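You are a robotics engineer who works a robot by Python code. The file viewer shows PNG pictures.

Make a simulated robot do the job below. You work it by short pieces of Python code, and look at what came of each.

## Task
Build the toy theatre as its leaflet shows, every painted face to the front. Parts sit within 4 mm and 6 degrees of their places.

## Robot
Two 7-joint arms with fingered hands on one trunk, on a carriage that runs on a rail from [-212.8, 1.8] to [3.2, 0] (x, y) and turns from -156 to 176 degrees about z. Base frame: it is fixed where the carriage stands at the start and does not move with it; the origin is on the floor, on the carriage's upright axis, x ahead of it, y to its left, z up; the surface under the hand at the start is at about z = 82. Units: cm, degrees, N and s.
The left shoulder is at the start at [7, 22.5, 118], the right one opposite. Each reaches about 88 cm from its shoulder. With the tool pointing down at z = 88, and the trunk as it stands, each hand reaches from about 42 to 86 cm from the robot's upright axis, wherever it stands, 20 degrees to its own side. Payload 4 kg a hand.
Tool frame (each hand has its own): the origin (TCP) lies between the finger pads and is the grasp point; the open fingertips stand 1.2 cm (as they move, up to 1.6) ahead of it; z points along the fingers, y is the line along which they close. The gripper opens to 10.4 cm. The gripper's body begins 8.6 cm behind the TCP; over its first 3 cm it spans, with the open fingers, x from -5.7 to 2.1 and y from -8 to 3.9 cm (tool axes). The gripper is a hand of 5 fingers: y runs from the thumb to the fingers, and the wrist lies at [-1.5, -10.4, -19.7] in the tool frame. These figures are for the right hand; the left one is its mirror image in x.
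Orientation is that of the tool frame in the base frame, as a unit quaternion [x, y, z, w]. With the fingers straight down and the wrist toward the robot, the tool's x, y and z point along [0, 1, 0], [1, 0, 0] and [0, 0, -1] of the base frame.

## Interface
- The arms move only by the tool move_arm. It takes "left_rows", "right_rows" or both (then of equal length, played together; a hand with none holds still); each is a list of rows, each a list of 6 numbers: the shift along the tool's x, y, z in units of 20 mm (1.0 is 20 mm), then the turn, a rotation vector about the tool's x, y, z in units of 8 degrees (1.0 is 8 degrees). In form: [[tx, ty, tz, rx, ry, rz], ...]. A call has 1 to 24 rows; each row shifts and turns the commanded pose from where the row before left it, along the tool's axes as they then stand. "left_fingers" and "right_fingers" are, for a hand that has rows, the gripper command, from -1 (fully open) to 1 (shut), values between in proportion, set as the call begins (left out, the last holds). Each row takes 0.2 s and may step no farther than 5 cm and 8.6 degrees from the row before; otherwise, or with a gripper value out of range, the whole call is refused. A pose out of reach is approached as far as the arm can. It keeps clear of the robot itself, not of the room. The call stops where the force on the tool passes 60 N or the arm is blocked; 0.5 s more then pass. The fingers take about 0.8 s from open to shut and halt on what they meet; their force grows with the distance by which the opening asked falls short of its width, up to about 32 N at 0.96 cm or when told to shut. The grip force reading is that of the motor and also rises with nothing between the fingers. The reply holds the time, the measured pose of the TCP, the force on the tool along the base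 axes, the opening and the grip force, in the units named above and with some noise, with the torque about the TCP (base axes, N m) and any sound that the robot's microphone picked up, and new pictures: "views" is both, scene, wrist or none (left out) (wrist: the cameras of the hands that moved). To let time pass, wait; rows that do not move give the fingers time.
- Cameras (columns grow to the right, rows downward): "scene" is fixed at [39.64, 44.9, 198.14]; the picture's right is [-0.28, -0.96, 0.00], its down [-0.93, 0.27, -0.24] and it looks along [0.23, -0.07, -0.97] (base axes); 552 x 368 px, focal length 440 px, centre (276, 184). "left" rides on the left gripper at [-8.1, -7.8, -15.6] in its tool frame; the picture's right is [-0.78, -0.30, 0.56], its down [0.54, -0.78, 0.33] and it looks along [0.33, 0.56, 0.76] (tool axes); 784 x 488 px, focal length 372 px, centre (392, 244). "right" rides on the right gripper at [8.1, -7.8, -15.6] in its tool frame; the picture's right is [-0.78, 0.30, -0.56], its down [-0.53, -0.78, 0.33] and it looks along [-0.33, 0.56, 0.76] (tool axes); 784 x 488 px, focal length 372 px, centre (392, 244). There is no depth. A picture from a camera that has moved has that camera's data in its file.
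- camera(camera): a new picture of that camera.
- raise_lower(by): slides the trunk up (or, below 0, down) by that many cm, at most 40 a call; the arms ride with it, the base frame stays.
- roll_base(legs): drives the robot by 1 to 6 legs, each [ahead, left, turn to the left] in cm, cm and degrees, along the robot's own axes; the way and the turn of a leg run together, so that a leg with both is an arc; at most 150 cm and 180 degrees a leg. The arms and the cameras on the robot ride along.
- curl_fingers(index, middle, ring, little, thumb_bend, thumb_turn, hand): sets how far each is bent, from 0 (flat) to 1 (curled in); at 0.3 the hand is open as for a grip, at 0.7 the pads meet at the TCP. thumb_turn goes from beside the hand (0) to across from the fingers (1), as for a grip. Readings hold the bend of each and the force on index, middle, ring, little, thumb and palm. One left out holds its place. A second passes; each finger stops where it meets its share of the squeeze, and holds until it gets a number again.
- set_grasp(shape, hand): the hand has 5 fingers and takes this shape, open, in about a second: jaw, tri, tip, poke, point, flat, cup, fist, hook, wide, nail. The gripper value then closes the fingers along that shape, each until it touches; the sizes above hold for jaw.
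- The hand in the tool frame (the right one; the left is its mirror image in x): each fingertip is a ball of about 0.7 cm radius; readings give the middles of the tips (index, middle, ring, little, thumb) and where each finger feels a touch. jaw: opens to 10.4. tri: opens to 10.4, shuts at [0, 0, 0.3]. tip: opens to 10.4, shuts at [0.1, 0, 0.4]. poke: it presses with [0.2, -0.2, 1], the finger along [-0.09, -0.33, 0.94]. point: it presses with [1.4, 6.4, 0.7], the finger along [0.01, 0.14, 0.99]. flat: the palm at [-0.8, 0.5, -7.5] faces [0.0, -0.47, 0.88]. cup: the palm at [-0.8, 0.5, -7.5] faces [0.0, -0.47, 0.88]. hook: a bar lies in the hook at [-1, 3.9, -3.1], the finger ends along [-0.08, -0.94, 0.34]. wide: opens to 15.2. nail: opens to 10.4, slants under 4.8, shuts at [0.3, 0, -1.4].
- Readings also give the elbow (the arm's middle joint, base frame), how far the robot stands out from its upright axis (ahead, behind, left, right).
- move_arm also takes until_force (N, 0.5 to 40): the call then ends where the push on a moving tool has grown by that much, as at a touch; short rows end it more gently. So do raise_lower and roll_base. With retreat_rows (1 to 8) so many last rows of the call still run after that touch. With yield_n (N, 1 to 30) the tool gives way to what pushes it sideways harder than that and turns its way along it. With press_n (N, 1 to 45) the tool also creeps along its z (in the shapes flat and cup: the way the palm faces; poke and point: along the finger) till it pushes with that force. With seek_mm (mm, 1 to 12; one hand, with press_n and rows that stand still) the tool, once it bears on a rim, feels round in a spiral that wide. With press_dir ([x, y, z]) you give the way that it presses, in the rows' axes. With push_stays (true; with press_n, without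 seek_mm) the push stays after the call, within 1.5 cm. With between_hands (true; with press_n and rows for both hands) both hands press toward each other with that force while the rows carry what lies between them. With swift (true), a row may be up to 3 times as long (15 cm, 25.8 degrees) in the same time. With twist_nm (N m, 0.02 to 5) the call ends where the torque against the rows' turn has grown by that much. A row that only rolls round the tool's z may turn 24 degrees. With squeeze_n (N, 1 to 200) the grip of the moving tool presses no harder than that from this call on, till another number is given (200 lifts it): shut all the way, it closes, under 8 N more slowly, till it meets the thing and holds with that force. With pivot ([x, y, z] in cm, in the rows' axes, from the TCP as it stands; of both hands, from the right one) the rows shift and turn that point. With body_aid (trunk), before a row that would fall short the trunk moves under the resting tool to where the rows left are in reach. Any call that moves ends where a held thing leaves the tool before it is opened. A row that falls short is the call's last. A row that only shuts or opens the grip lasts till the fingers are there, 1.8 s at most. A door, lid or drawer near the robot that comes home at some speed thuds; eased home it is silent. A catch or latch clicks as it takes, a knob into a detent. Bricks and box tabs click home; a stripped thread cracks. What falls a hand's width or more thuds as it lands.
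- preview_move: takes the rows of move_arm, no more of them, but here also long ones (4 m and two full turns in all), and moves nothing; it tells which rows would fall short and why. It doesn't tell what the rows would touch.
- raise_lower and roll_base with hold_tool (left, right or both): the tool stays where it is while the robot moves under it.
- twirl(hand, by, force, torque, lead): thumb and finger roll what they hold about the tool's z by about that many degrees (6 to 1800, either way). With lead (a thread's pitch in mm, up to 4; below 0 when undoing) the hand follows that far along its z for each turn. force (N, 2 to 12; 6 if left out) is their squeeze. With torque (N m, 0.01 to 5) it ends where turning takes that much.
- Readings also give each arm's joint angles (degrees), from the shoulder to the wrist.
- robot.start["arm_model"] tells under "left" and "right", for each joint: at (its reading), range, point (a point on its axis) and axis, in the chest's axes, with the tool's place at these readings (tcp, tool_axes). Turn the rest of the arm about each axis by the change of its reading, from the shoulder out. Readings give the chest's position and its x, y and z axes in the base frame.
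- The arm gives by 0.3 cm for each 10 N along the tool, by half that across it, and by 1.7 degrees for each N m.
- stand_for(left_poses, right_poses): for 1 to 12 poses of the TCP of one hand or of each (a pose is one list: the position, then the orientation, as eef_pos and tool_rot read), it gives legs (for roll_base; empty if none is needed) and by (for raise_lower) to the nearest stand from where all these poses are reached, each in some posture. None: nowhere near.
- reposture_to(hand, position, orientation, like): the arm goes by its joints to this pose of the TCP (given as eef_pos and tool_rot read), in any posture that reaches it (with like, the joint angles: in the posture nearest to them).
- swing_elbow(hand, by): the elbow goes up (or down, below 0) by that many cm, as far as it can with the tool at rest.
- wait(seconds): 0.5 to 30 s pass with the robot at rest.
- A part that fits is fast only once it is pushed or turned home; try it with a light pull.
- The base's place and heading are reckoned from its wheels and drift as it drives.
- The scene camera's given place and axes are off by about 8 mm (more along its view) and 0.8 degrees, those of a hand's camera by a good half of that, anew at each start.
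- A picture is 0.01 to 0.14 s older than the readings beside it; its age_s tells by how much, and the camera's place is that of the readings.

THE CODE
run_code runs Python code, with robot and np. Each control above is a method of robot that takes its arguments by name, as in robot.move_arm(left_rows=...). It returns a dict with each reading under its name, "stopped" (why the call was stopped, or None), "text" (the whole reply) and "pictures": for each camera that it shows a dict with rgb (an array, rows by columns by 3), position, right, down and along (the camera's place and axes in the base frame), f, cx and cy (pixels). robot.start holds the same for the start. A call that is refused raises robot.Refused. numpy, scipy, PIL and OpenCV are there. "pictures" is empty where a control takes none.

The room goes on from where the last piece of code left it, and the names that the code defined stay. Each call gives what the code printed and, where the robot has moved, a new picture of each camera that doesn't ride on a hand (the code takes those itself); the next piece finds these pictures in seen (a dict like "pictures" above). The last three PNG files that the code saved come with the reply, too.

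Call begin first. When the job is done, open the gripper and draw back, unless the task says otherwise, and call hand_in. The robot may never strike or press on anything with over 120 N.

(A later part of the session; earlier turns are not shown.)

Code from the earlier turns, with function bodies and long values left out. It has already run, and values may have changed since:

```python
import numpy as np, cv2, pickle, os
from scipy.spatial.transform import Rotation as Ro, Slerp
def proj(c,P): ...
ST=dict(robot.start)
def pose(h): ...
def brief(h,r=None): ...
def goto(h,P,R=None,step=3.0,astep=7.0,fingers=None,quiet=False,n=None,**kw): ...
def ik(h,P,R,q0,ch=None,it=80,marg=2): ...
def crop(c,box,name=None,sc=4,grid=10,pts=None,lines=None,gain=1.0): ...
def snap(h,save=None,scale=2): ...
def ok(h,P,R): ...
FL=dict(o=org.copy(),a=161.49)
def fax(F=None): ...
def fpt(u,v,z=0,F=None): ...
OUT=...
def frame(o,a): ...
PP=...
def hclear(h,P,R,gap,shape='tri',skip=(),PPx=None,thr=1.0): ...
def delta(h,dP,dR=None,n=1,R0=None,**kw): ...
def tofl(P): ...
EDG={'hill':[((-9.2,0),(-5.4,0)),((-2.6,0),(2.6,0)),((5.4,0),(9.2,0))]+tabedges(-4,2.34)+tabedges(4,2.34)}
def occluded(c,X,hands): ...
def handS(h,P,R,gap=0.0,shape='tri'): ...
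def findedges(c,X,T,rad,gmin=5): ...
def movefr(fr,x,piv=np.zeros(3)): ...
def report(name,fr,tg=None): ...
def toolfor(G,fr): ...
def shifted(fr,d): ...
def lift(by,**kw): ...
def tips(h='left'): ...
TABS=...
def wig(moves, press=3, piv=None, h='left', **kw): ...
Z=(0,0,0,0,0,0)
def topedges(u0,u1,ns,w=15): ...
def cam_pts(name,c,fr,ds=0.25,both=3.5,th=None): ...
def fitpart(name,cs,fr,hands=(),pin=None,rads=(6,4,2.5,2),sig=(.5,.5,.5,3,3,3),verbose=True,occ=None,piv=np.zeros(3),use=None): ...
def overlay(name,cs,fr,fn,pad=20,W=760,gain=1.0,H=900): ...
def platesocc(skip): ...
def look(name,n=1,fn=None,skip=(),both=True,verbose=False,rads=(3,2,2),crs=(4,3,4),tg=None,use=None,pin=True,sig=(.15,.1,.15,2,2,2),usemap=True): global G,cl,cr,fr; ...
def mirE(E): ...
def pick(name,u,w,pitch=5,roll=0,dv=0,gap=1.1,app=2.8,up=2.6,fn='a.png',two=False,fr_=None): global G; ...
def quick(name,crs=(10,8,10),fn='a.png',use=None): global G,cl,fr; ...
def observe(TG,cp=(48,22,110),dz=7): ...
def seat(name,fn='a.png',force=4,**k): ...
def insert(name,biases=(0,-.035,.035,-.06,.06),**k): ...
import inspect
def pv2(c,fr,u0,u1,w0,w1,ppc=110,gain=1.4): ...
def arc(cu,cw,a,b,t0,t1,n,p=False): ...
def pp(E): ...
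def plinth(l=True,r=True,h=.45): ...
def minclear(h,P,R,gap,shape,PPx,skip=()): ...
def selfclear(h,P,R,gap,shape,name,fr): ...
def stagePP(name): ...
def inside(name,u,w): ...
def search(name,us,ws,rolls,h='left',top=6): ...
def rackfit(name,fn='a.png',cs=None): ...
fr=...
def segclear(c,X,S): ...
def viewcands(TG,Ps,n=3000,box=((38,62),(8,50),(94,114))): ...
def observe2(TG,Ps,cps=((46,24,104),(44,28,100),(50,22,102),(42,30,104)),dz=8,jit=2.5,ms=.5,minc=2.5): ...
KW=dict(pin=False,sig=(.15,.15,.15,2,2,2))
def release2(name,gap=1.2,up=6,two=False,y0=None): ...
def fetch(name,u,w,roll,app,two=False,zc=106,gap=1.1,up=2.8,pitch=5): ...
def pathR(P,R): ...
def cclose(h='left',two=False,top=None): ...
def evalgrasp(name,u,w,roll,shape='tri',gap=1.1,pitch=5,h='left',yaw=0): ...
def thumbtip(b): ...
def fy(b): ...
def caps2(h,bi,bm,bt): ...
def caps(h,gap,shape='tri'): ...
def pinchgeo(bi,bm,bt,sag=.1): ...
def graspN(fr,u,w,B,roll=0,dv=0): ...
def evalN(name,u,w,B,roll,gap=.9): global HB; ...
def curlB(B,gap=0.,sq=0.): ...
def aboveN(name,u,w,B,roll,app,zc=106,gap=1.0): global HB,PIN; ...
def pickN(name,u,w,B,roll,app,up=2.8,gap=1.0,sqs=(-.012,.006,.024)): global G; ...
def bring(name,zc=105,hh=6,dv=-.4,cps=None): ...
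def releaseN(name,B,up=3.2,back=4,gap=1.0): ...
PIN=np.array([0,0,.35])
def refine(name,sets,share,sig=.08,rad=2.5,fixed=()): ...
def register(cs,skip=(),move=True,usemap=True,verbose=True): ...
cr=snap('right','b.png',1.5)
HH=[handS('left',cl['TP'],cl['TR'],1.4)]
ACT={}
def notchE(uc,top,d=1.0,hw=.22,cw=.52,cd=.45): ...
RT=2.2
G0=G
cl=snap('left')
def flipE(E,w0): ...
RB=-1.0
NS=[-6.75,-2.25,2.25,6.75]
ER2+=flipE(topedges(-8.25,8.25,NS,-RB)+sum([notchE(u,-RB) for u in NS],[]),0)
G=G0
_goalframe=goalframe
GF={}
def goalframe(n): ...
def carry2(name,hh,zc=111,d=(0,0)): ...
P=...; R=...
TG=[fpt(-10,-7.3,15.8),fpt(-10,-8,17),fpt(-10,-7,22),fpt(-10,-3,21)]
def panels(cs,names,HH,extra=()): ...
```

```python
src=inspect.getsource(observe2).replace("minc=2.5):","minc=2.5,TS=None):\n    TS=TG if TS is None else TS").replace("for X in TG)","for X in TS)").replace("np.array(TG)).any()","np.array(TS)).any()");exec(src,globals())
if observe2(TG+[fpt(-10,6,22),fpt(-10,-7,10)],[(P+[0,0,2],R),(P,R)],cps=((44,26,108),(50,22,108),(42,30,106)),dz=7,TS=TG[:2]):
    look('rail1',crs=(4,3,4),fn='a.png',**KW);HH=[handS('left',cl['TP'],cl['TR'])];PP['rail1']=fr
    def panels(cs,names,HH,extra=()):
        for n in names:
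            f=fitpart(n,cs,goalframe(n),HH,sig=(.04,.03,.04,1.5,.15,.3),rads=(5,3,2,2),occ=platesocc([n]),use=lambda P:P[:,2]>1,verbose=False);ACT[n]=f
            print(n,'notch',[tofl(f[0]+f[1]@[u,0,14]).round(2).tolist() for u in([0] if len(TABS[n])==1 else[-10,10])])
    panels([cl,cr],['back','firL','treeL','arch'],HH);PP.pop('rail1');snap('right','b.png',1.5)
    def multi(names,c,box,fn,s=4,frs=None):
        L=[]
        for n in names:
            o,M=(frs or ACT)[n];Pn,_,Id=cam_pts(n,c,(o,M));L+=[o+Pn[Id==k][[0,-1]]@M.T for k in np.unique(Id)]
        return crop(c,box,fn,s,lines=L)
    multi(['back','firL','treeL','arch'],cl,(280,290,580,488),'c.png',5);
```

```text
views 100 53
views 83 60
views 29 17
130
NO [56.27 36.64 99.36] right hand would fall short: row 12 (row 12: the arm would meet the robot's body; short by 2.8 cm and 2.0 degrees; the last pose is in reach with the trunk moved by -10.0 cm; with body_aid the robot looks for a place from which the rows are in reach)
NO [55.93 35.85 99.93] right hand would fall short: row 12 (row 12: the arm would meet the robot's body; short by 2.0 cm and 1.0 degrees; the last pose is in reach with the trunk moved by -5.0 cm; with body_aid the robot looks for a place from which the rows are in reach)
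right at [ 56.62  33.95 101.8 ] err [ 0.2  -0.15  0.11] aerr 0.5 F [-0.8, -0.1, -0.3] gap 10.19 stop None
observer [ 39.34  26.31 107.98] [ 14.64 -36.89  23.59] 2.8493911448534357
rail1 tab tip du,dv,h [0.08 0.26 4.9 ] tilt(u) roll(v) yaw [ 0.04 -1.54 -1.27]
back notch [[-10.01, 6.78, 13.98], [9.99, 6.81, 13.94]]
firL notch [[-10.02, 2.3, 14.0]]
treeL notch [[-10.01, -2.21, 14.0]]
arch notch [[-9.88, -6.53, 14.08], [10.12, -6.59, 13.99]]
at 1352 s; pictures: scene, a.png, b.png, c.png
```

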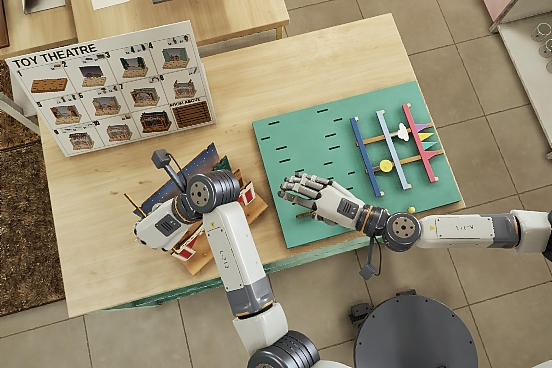

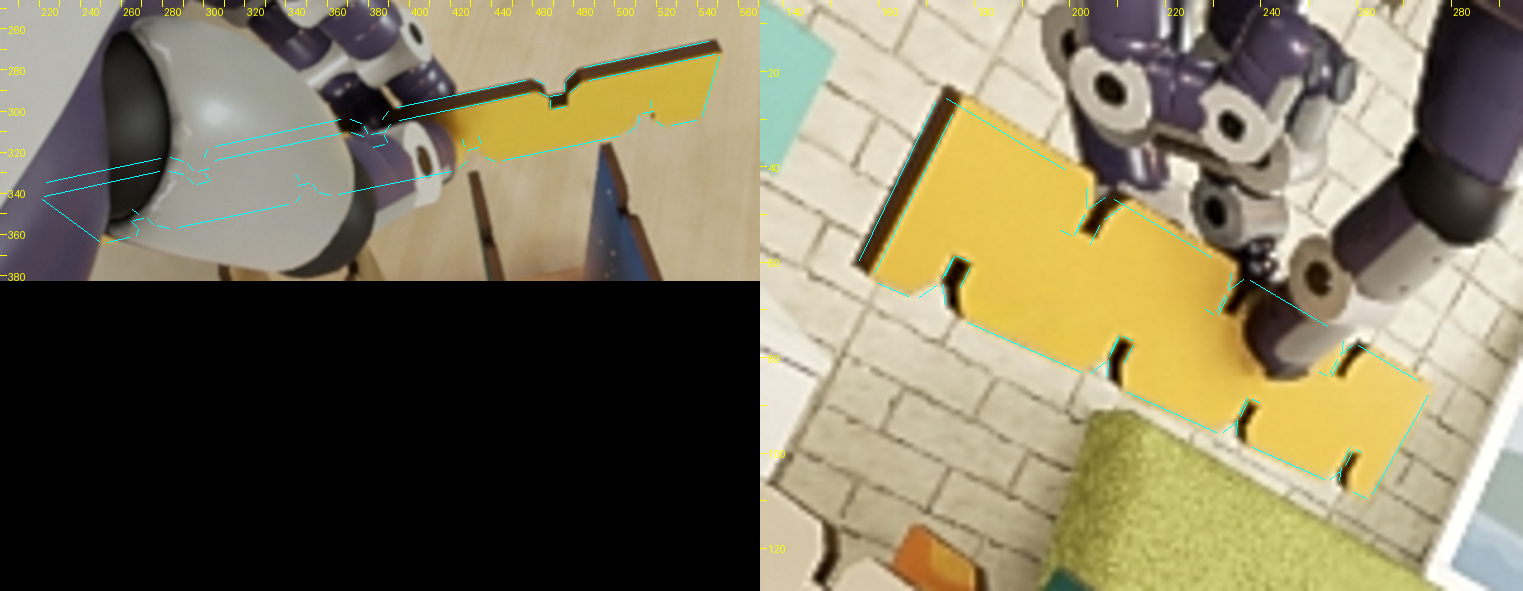

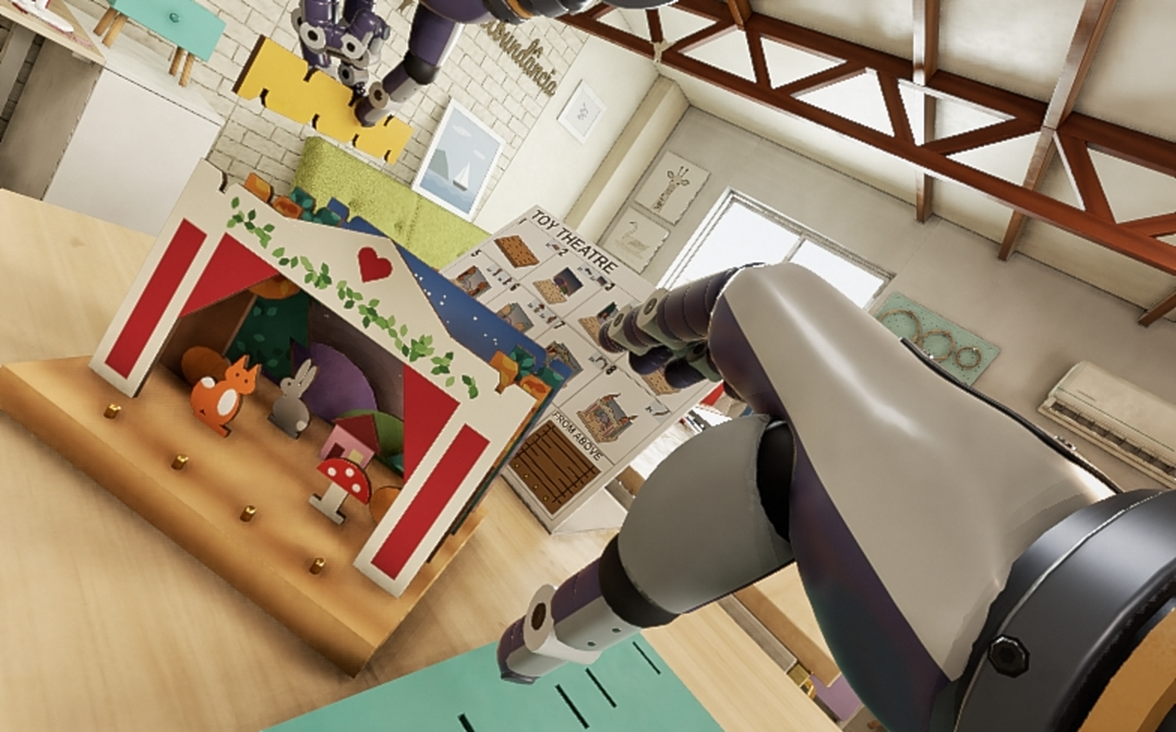

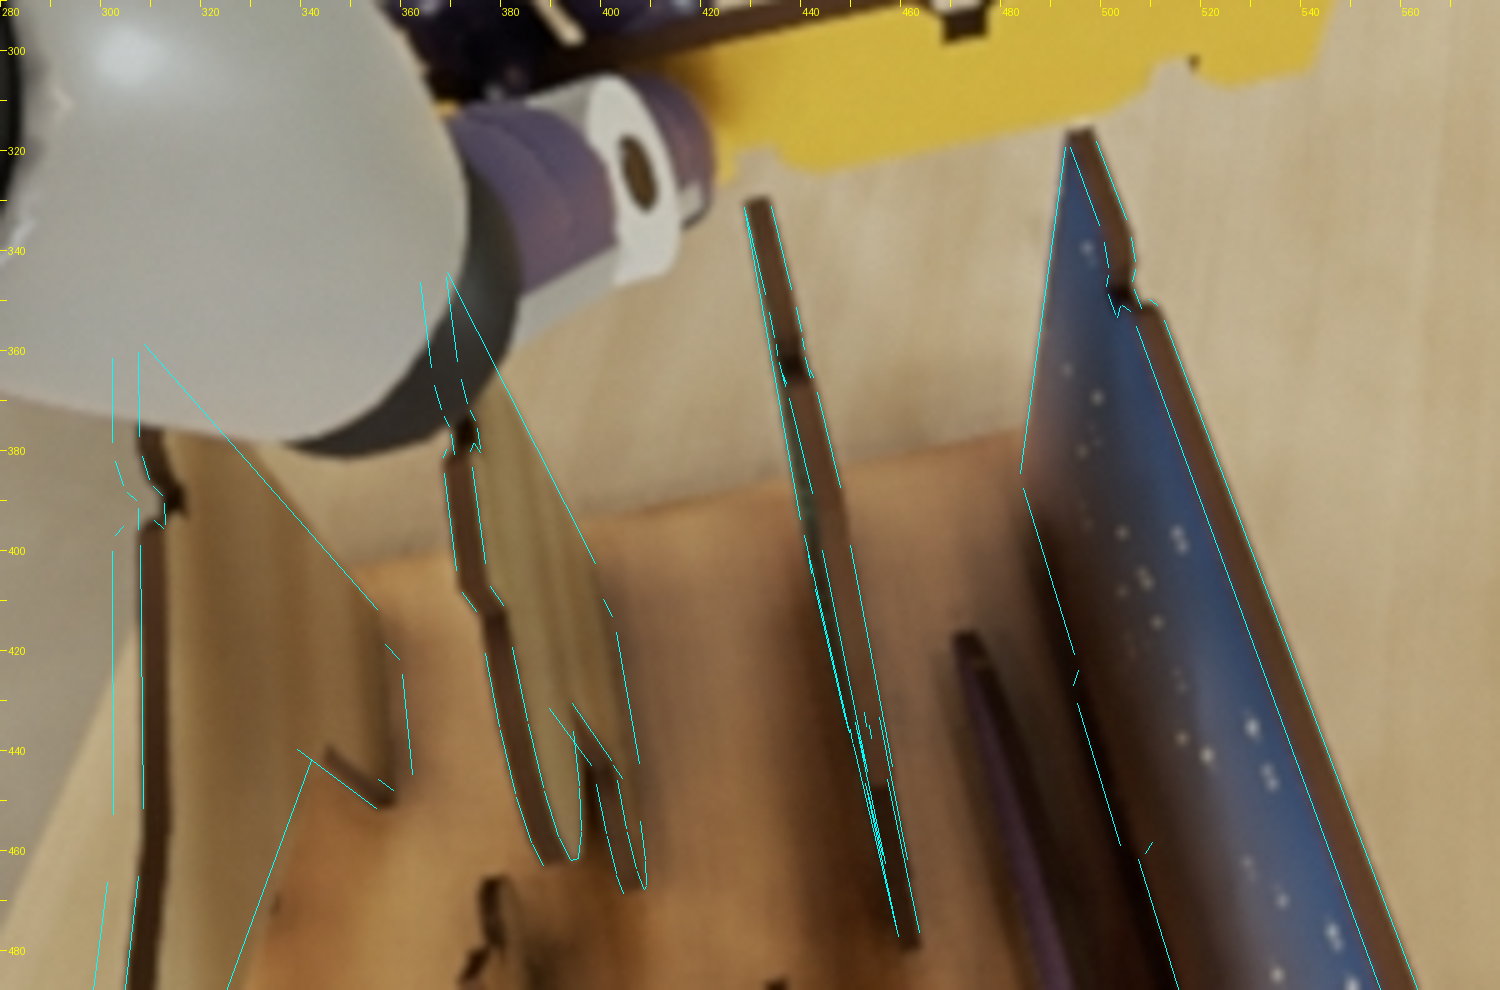

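```python
def leanfit(n,cs,HH,starts=(-2.4,-1.6,-.8,0,.8,1.6,2.4)):
    best=None;occ=platesocc([n])
    for t in starts:
        f0=movefr(goalframe(n),np.array([0,0,0,t,0,0.]),np.zeros(3))
        f=fitpart(n,cs,f0,HH,sig=(.04,.03,.04,.6,.1,.2),rads=(2.5,2),occ=occ,use=lambda P:P[:,2]>1,verbose=False);sc=0
        for c in cs:
            Pn,Tn,Id=cam_pts(n,c,f);X=f[0]+Pn@f[1].T;q,nr,g=findedges(c,X,Tn@f[1].T,1.5);g&=~occluded(c,X,HH)&~occ(c,X)
            sc+=np.exp(-(((proj(c,X)-q)*nr).sum(1)[g]/.7)**2).sum()
        if best is None or sc>best[0]:best=(sc,f)
    f=ACT[n]=best[1];N=[tofl(f[0]+f[1]@[u,0,14]) for u in([0] if len(TABS[n])==1 else[-10,10])];print(n,'notch',np.round(N,2).tolist(),round(best[0]));return N
PP['rail1']=fr
for n in('back','firL','treeL','arch'): leanfit(n,[cl,cr],HH)
PP.pop('rail1');multi(['back','firL','treeL','arch'],cl,(280,290,580,488),'c.png',5);multi(['arch'],cr,(40,90,380,410),'b.png',4);
```

```text
back notch [[-10.01, 6.78, 13.97], [9.99, 6.81, 13.95]] 127
firL notch [[-10.03, 2.31, 14.0]] 181
treeL notch [[-10.01, -2.2, 14.0]] 202
arch notch [[-9.97, -6.28, 13.95], [10.03, -6.23, 13.94]] 470
at 1352 s; pictures: c.png, b.png
```

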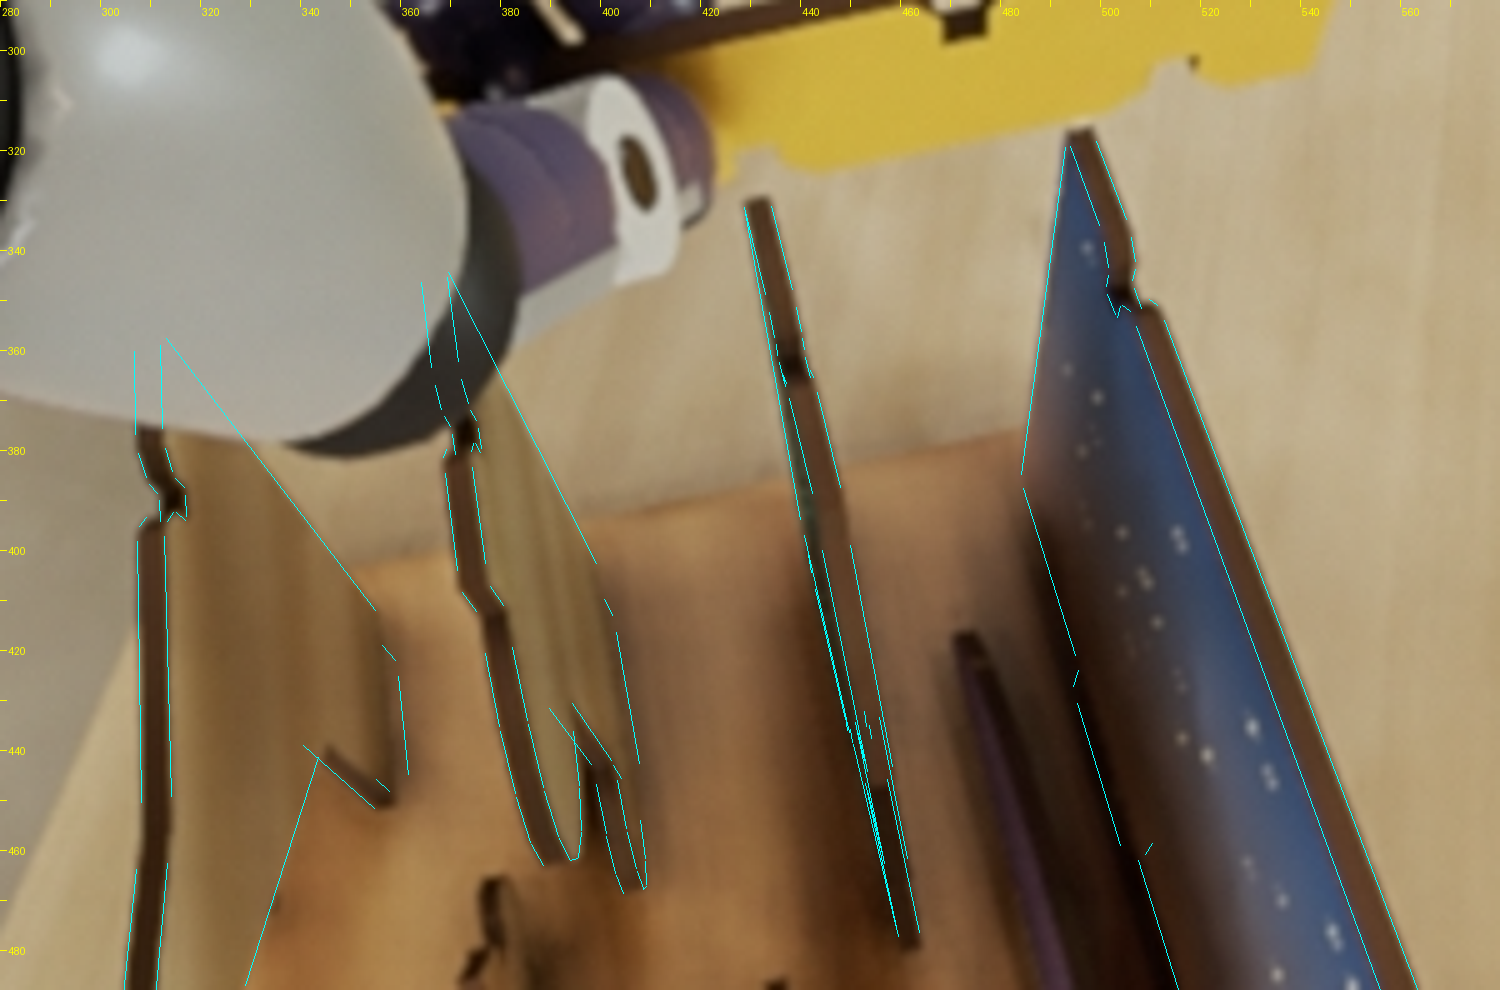

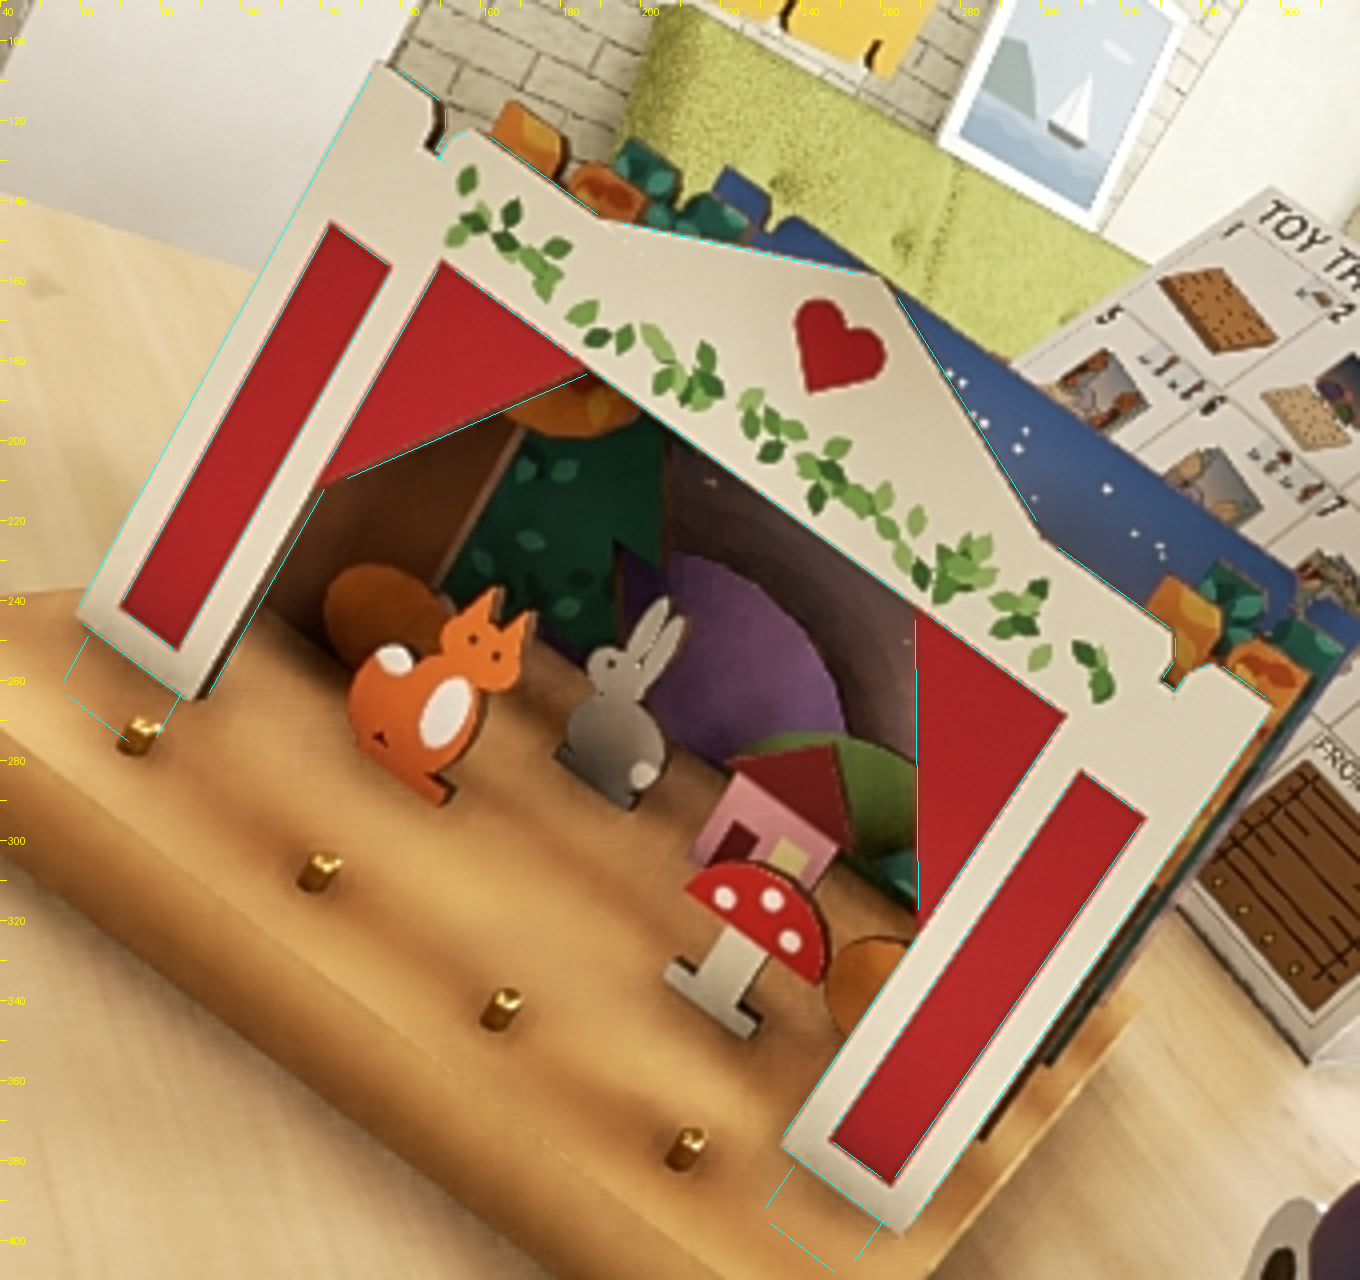

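```python
def ends(name,f=None,L=6.75):
    o,M=f or fr;E=np.array([tofl(o+M@[s*L,0,0]) for s in(-1,1)]);a=np.degrees(Ro.from_matrix(goalframe(name)[1].T@M).as_rotvec());print('  ends',E.round(2).tolist(),'angles',a.round(1));return E,a
def put(name,d,gain=1.0,rot=True,**kw):
    # d: wanted offset of the part's origin from its goal, in the floor's axes
    o,M=goalframe(name);U,V=fax();tg=(o+U*d[0]+V*d[1]+[0,0,d[2]],M);P1,R1=toolfor(G,tg);P0,R0=cl['TP'],cl['TR']
    if not rot: R1=R0;P1=P0+tg[0]-fr[0]
    dR=Ro.from_rotvec(Ro.from_matrix(R1@R0.T).as_rotvec()*gain).as_matrix()
    return delta('left',(P1-P0)*gain,dR,n=max(3,int(np.linalg.norm(P1-P0)/.6)+1),R0=R0,**kw)
_report=report
def report(name,fr,tg=None):
    if name in GF: return ends(name,fr,6.75 if name.startswith('rail') else 10)
    return _report(name,fr,tg)
SETS=[([cl,cr],fr)]
put('rail1',(0,.25,5));look('rail1',crs=None,**KW);SETS.append(([cl,cr],fr))
put('rail1',(0,.25,3.2));look('rail1',crs=None,**KW);SETS.append(([cl,cr],fr))
share=[0]*4+[1,1]+[2,3,4,3,2]*3+[5]*5+[6,7,8,7,6]*4;print(len(share),len(EDG['rail1']))
EDG['rail1']=refine('rail1',SETS,share,fixed=(8,));look('rail1',crs=None,fn='a.png',**KW);snap('right','b.png',1.5);
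```

```text
ends [[-10.04, -6.56, 19.14], [-9.96, 6.94, 19.16]] angles [-0.1 -0.1 -0.3]
  ends [[-9.93, -6.39, 17.28], [-10.02, 7.11, 17.23]] angles [-0.4  0.2  0.4]
46 46
[0.25, 0.49, 0.21, 0.38, 0.2, 0.43] [0.18, 0.24, 0.16, 0.25, 0.17, 0.29]
{0: 0.19, 1: 0.04, 2: 0.08, 3: -0.02, 4: 0.18, 5: -0.03, 6: -0.06, 7: -0.01, 8: 0.0} [[-0.03 -0.02 -0.05  1.4   0.24  0.1 ]
 [-0.03 -0.02 -0.04  1.45  0.17  0.09]
 [-0.02 -0.01 -0.08  1.53 -0.12  0.07]]
  ends [[-9.91, -6.43, 17.22], [-10.02, 7.07, 17.16]] angles [1.1 0.3 0.5]
at 1356 s; pictures: scene, a.png, b.png
```

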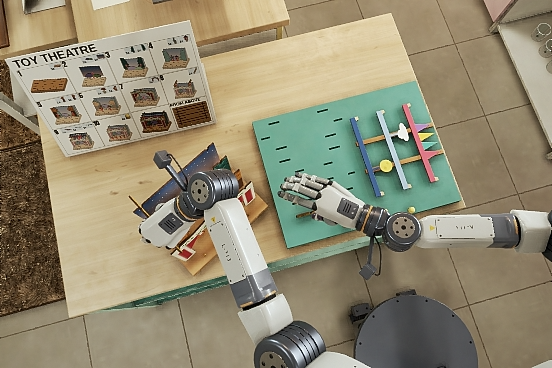

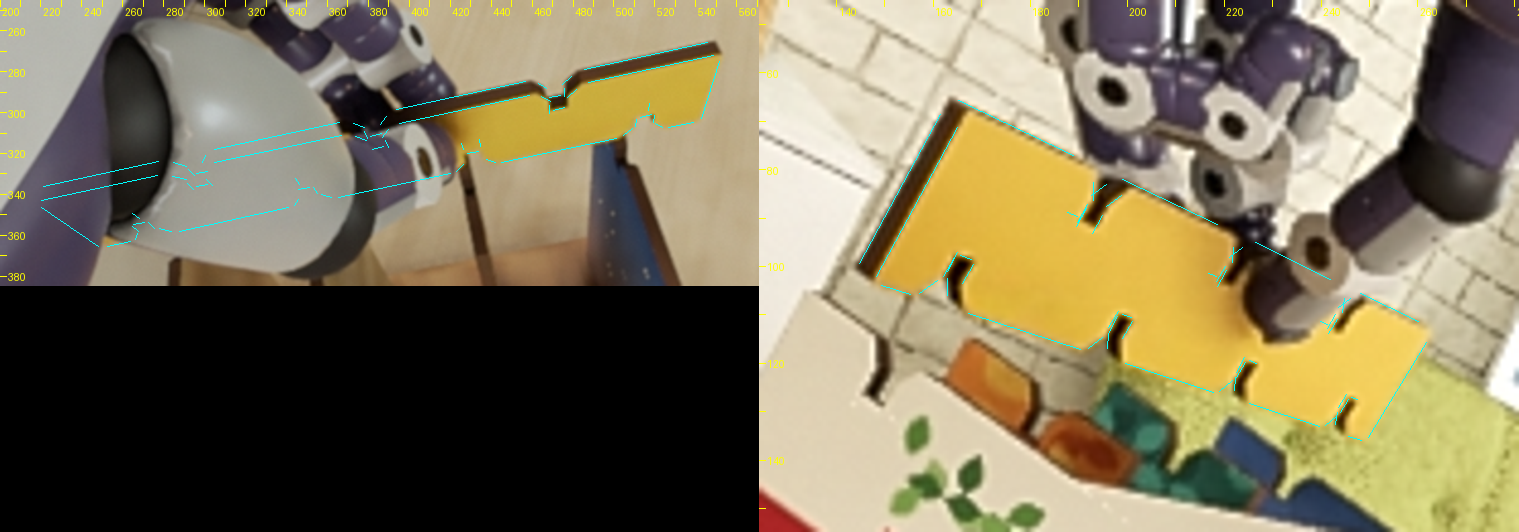

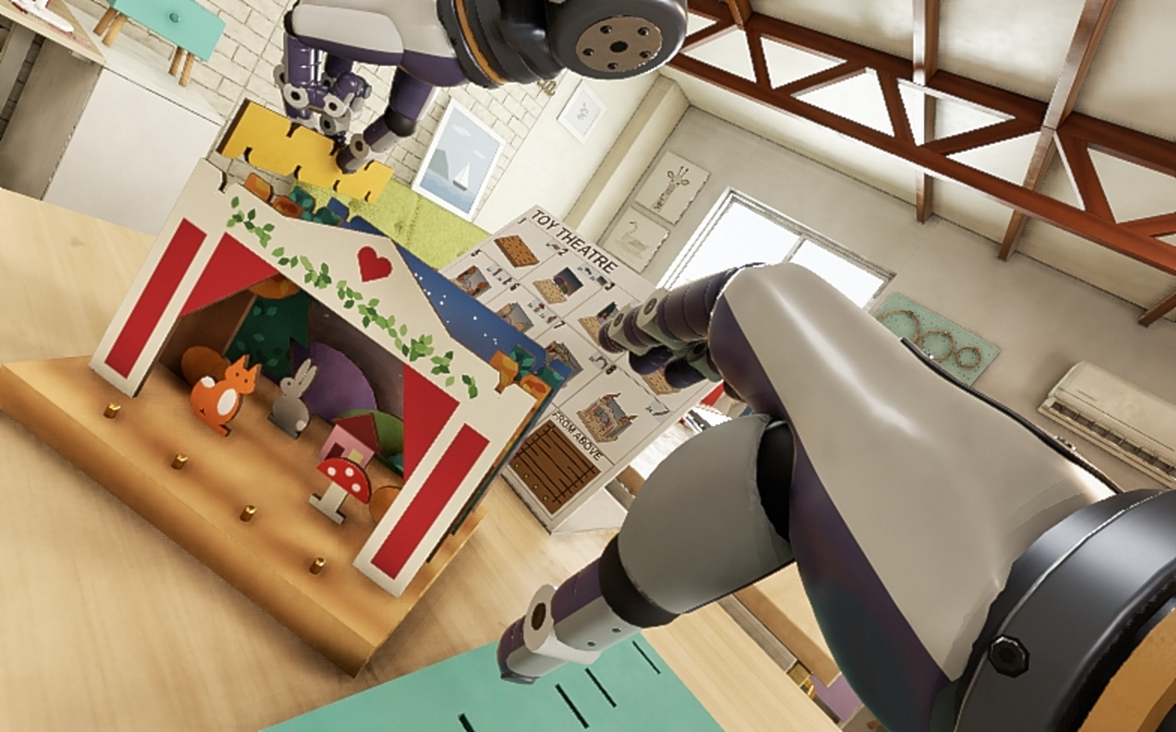

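```python
def alignG(name,d,tol=(.08,.06,.2),tries=8,L=6.75,atol=1.2,**k):
    for i in range(tries):
        o,M=goalframe(name);T=np.array([tofl(o+M@[s*L,0,0]) for s in(-1,1)])+d;E=np.array([tofl(fr[0]+fr[1]@[s*L,0,0]) for s in(-1,1)]);a=np.degrees(Ro.from_matrix(M.T@fr[1]).as_rotvec())
        if (np.abs(E-T).max(0)<tol).all() and abs(a[0])<atol:return True
        put(name,d,gain=.85,rot=abs(a[0])>.8 or np.abs(a[1:]).max()>.35);look(name,crs=None,**k)
    return False
print(alignG('rail1',(0,.26,2.3),**KW))
for dz in(-1.0,-.65):
    r=lift(dz,until_force=2.2);brief('left');look('rail1',n=0,crs=None,fn='a.png',**KW)
    if r['stopped']:break
crop(cl,(280,240,580,420),'b.png',5);
```

```text
ends [[-10.12, -6.55, 16.46], [-10.06, 6.95, 16.39]] angles [ 0.7  0.3 -0.2]
  ends [[-10.0, -6.49, 16.39], [-9.98, 7.01, 16.28]] angles [ 0.4  0.5 -0.1]
True
left pos [ 61.44  65.92 101.64] F [0.5, -0.3, 0.0] M [0.0, -0.01, -0.01] gap 0.0 ff [7.1, 2.6, 0.1, 0.0, 9.7, 0.1] stop None
  ends [[-10.05, -6.45, 15.42], [-10.04, 7.05, 15.26]] angles [ 0.3  0.7 -0.1]
left pos [ 61.52  65.91 100.96] F [-0.3, 0.1, 0.3] M [0.02, 0.0, 0.01] gap 0.0 ff [7.2, 2.5, 0.0, 0.0, 9.7, 0.0] stop None
  ends [[-10.01, -6.46, 14.81], [-10.02, 7.04, 14.64]] angles [0.5 0.7 0. ]
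at 1361 s; pictures: scene, a.png, b.png
```

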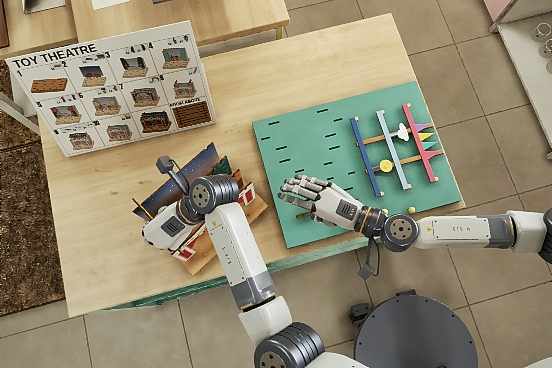

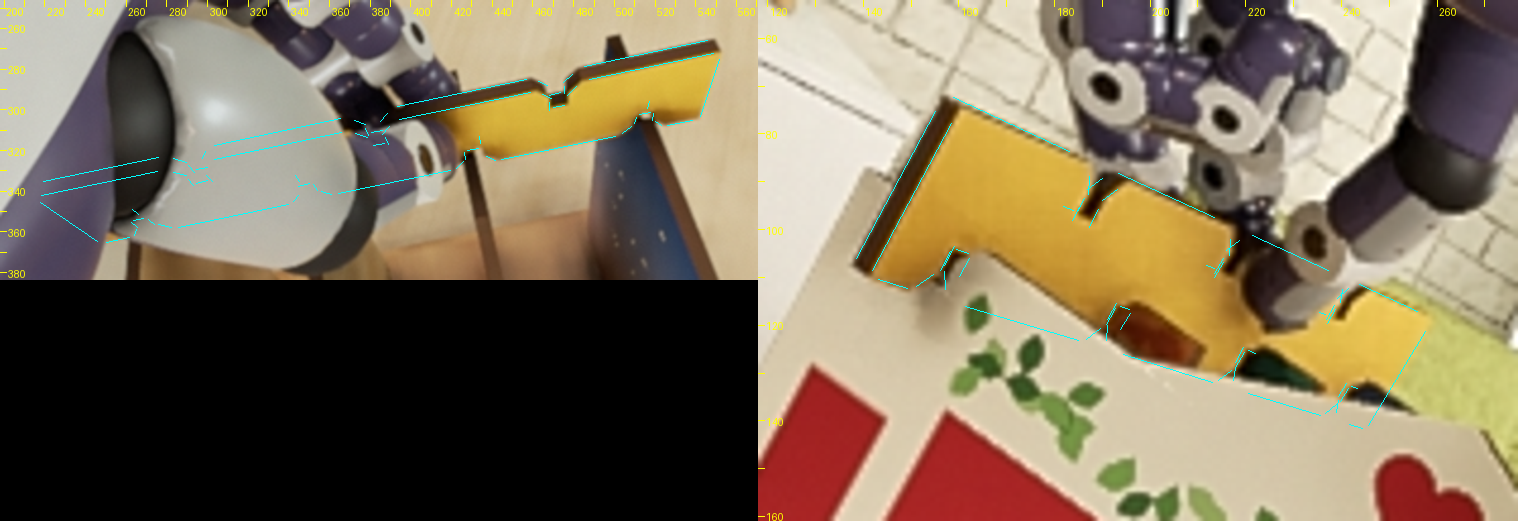

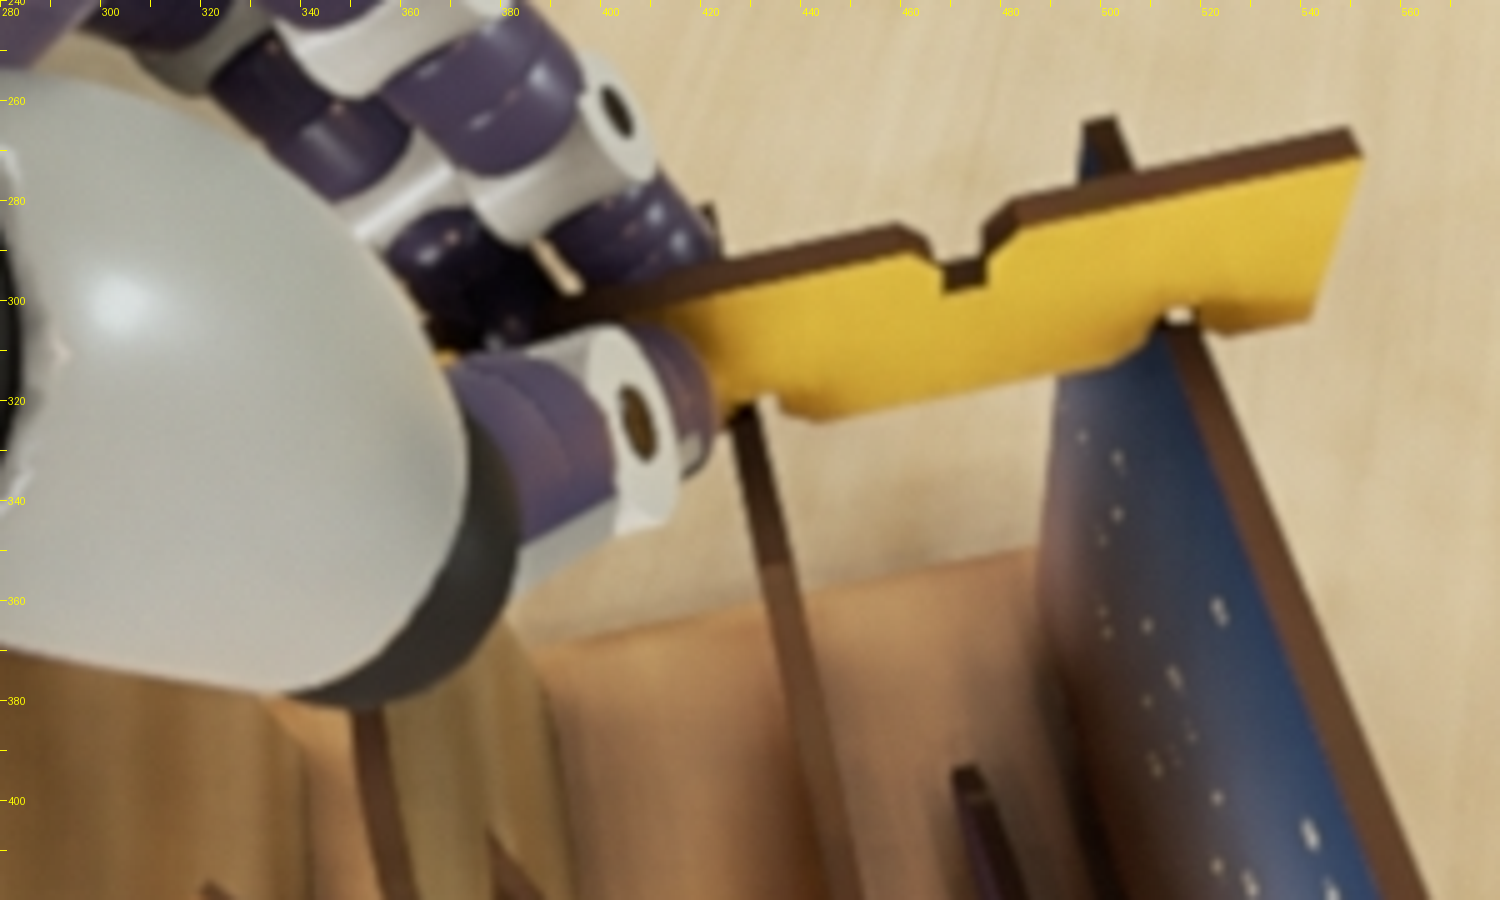

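```python
r=lift(-.35,until_force=2.5);brief('left');look('rail1',n=0,crs=None,**KW)
if not r['stopped']:
    wig([(0,-.09,0,0,0,0)]*3,0);look('rail1',n=0,crs=None,**KW)
    wig([Z]*8,3);wig([Z]*5,4);look('rail1',crs=None,fn='a.png',**KW);brief('left');tips()
crop(cl,(280,240,580,420),'b.png',5);
```

```text
left pos [ 61.58  65.74 100.76] F [-0.4, -0.3, -0.5] M [0.0, 0.01, -0.01] gap 0.0 ff [7.1, 2.4, 0.1, 0.0, 9.8, 0.0] stop None
  ends [[-9.96, -6.49, 14.44], [-9.95, 7.01, 14.39]] angles [ 0.8  0.2 -0. ]
moved [-0.08 -0.21 -0.08] F [-0.32 -0.4  -0.5 ] M [0.03 0.03 0.  ] None
  ends [[-10.01, -6.74, 14.34], [-10.0, 6.76, 14.24]] angles [ 0.7  0.4 -0. ]
moved [ 0.02 -0.02 -0.41] F [-0.01 -0.06  1.41] M [ 0.   -0.01  0.  ] None
moved [ 0.13  0.01 -0.06] F [-0.1  -0.05  3.8 ] M [-0.01  0.04  0.  ] None
  ends [[-9.96, -6.81, 14.11], [-9.82, 6.68, 14.15]] angles [-3.5 -0.1 -0.6]
left pos [ 61.26  65.77 100.2 ] F [-0.1, -0.1, 1.8] M [0.0, 0.01, -0.02] gap 0.01 ff [5.5, 5.0, 0.1, 0.0, 10.8, 0.1] stop None
1366.7 [[-0.68, 0.95, 0.23], [0.9, 0.83, 0.75]] [-0.22, -0.5, 0.19] [[-0.66, 0.43, 0.21], [0.86, 0.37, 0.48], None, None, [-0.21, 0.03, 0.37]] [5.5, 5.0, 0.1, 0.0, 10.8, 0.1] [0.7, 0.67, 1.0, 1.0, 0.72, 1.0]
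at 1367 s; pictures: scene, a.png, b.png
```

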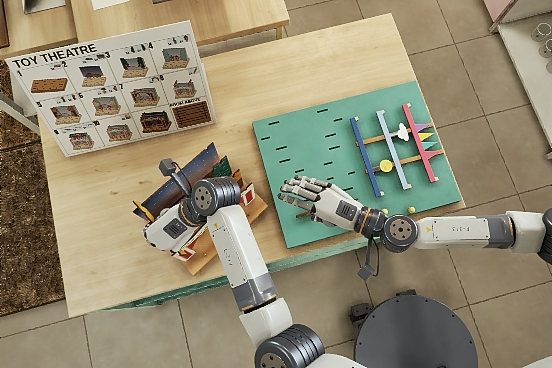

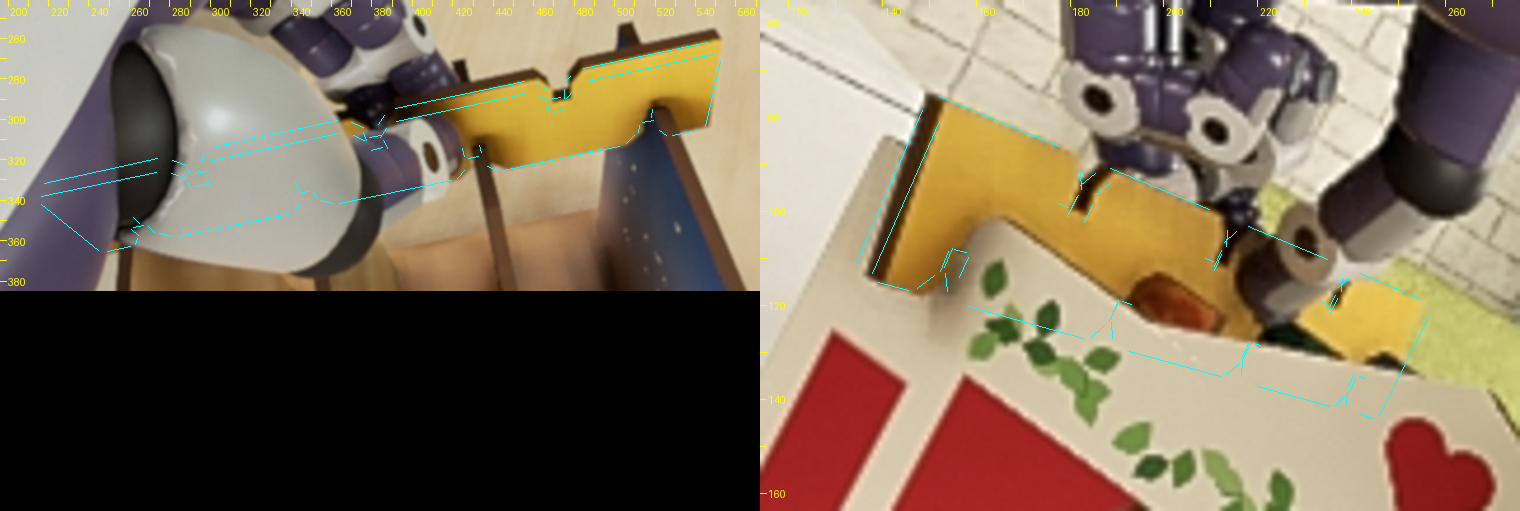

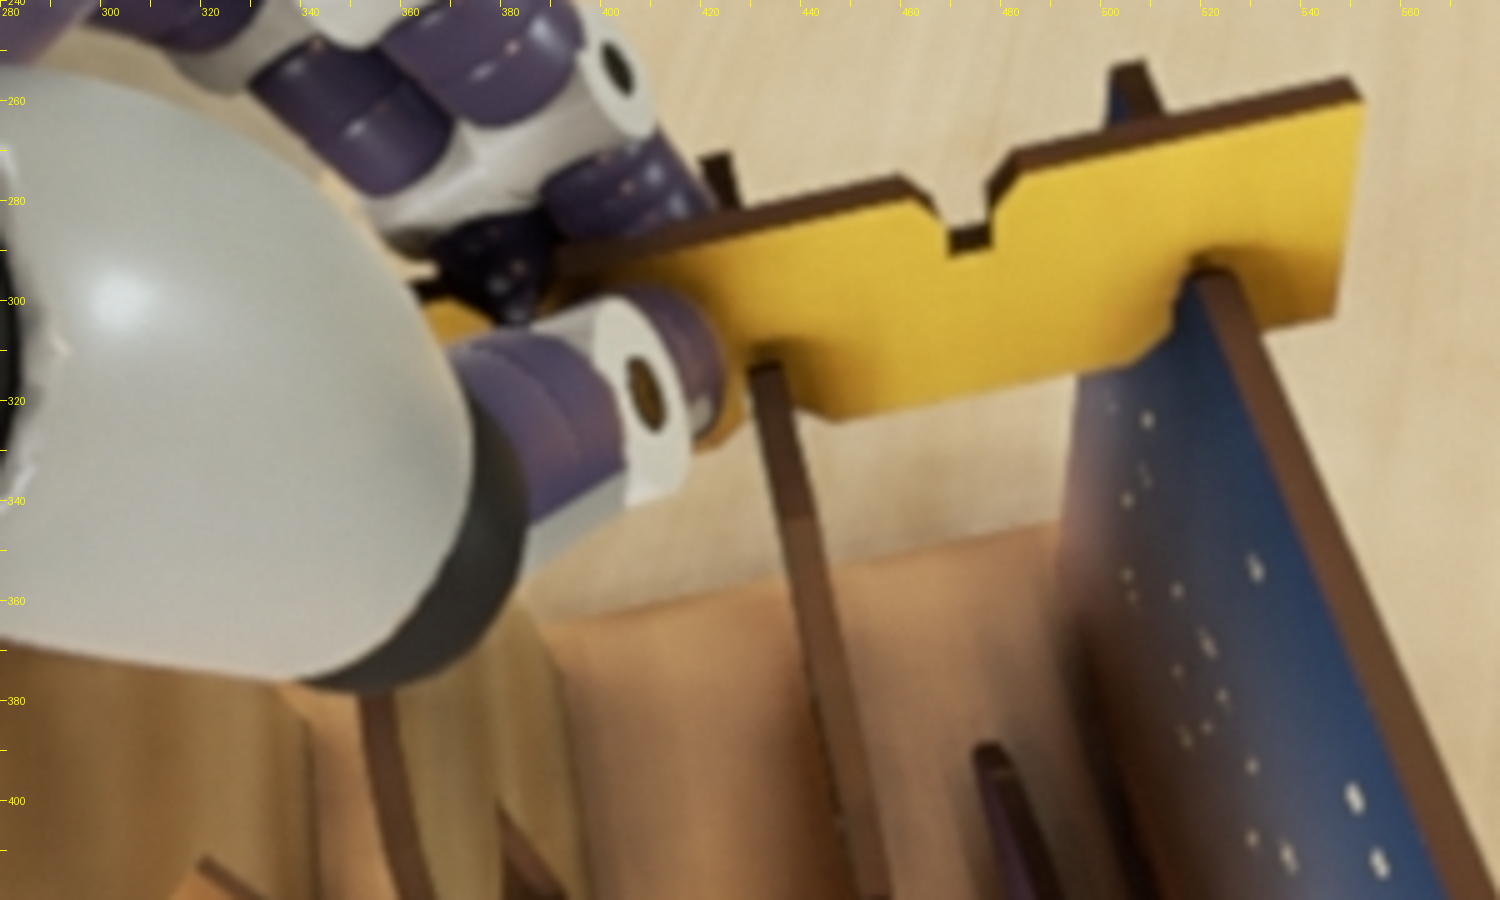

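```python
look('rail1',n=0,crs=(9,1,2),**KW)
OUT['rail1']=OUT['rail2']=np.array([[-8.25,-1],[8.25,-1],[8.25,2.4],[-8.25,2.4]])
release2('rail1',gap=1.2,up=3.5)
def verifyG(name,fn='a.png',tilts=(-8,-4,0,4,8),gap=1.3,sig=(.1,.15,.15,2,.5,.5)):
    global cl,cr,fr
    cl=snap('left');cr=snap('right');register([cl,cr],verbose=False);HH=[handS('left',cl['TP'],cl['TR'],gap)];occ=platesocc([name]);best=None
    for t in tilts:
        f=fitpart(name,[cl,cr],movefr(goalframe(name),np.array([0,0,0,t,0,0.]),np.zeros(3)),HH,sig=sig,rads=(3,2,2),occ=occ,verbose=False);sc=0
        for c in(cl,cr):
            Pn,Tn,Id=cam_pts(name,c,f);X=f[0]+Pn@f[1].T;q,nr,g=findedges(c,X,Tn@f[1].T,1.5);g&=~occluded(c,X,HH)&~occ(c,X);sc+=np.exp(-(((proj(c,X)-q)*nr).sum(1)[g]/.7)**2).sum()
        if best is None or sc>best[0]:best=(sc,f)
    fr=ACT[name]=best[1];report(name,fr);overlay(name,[cl,cr],fr,fn)
verifyG('rail1');HH=[handS('left',cl['TP'],cl['TR'],1.3)]
for n in('back','firL','treeL','arch'): leanfit(n,[cl,cr],HH)
crop(cl,(280,260,580,460),'b.png',5);
```

```text
ends [[-9.99, -6.72, 14.1], [-9.83, 6.78, 14.11]] angles [-4.  -0.  -0.7]
y0 0.19499999999999995 0.6388461538461538 0.6688461538461538
left pos [ 61.27  65.68 100.07] F [-0.6, 0.2, 0.7] M [0.01, -0.03, -0.01] gap 1.51 ff [0.0, 0.0, 0.1, 0.0, 0.0, 0.0] stop None
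1368.7 [[-0.61, 1.58, 0.39], [1.1, 1.51, 0.41]] [0.04, -1.31, 0.4] [[-0.66, 0.43, 0.21], [0.86, 0.37, 0.48], None, None, [-0.21, 0.03, 0.37]] [0.0, 0.0, 0.1, 0.0, 0.0, 0.0] [0.63, 0.63, 1.0, 1.0, 0.67, 1.0]
left pos [ 61.29  65.69 103.51] F [-0.4, -0.6, -0.1] M [0.03, -0.01, 0.02] gap 1.52 ff [0.0, 0.0, 0.0, 0.0, 0.1, 0.1] stop None
  ends [[-9.98, -6.71, 14.02], [-9.92, 6.79, 14.07]] angles [-0.2 -0.2 -0.2]
back notch [[-9.99, 6.8, 13.97], [10.01, 6.8, 13.96]] 91
firL notch [[-9.95, 2.32, 14.02]] 181
treeL notch [[-9.99, -2.17, 14.0]] 167
arch notch [[-10.0, -6.7, 13.96], [10.0, -6.68, 13.97]] 486
at 1372 s; pictures: scene, a.png, b.png
```

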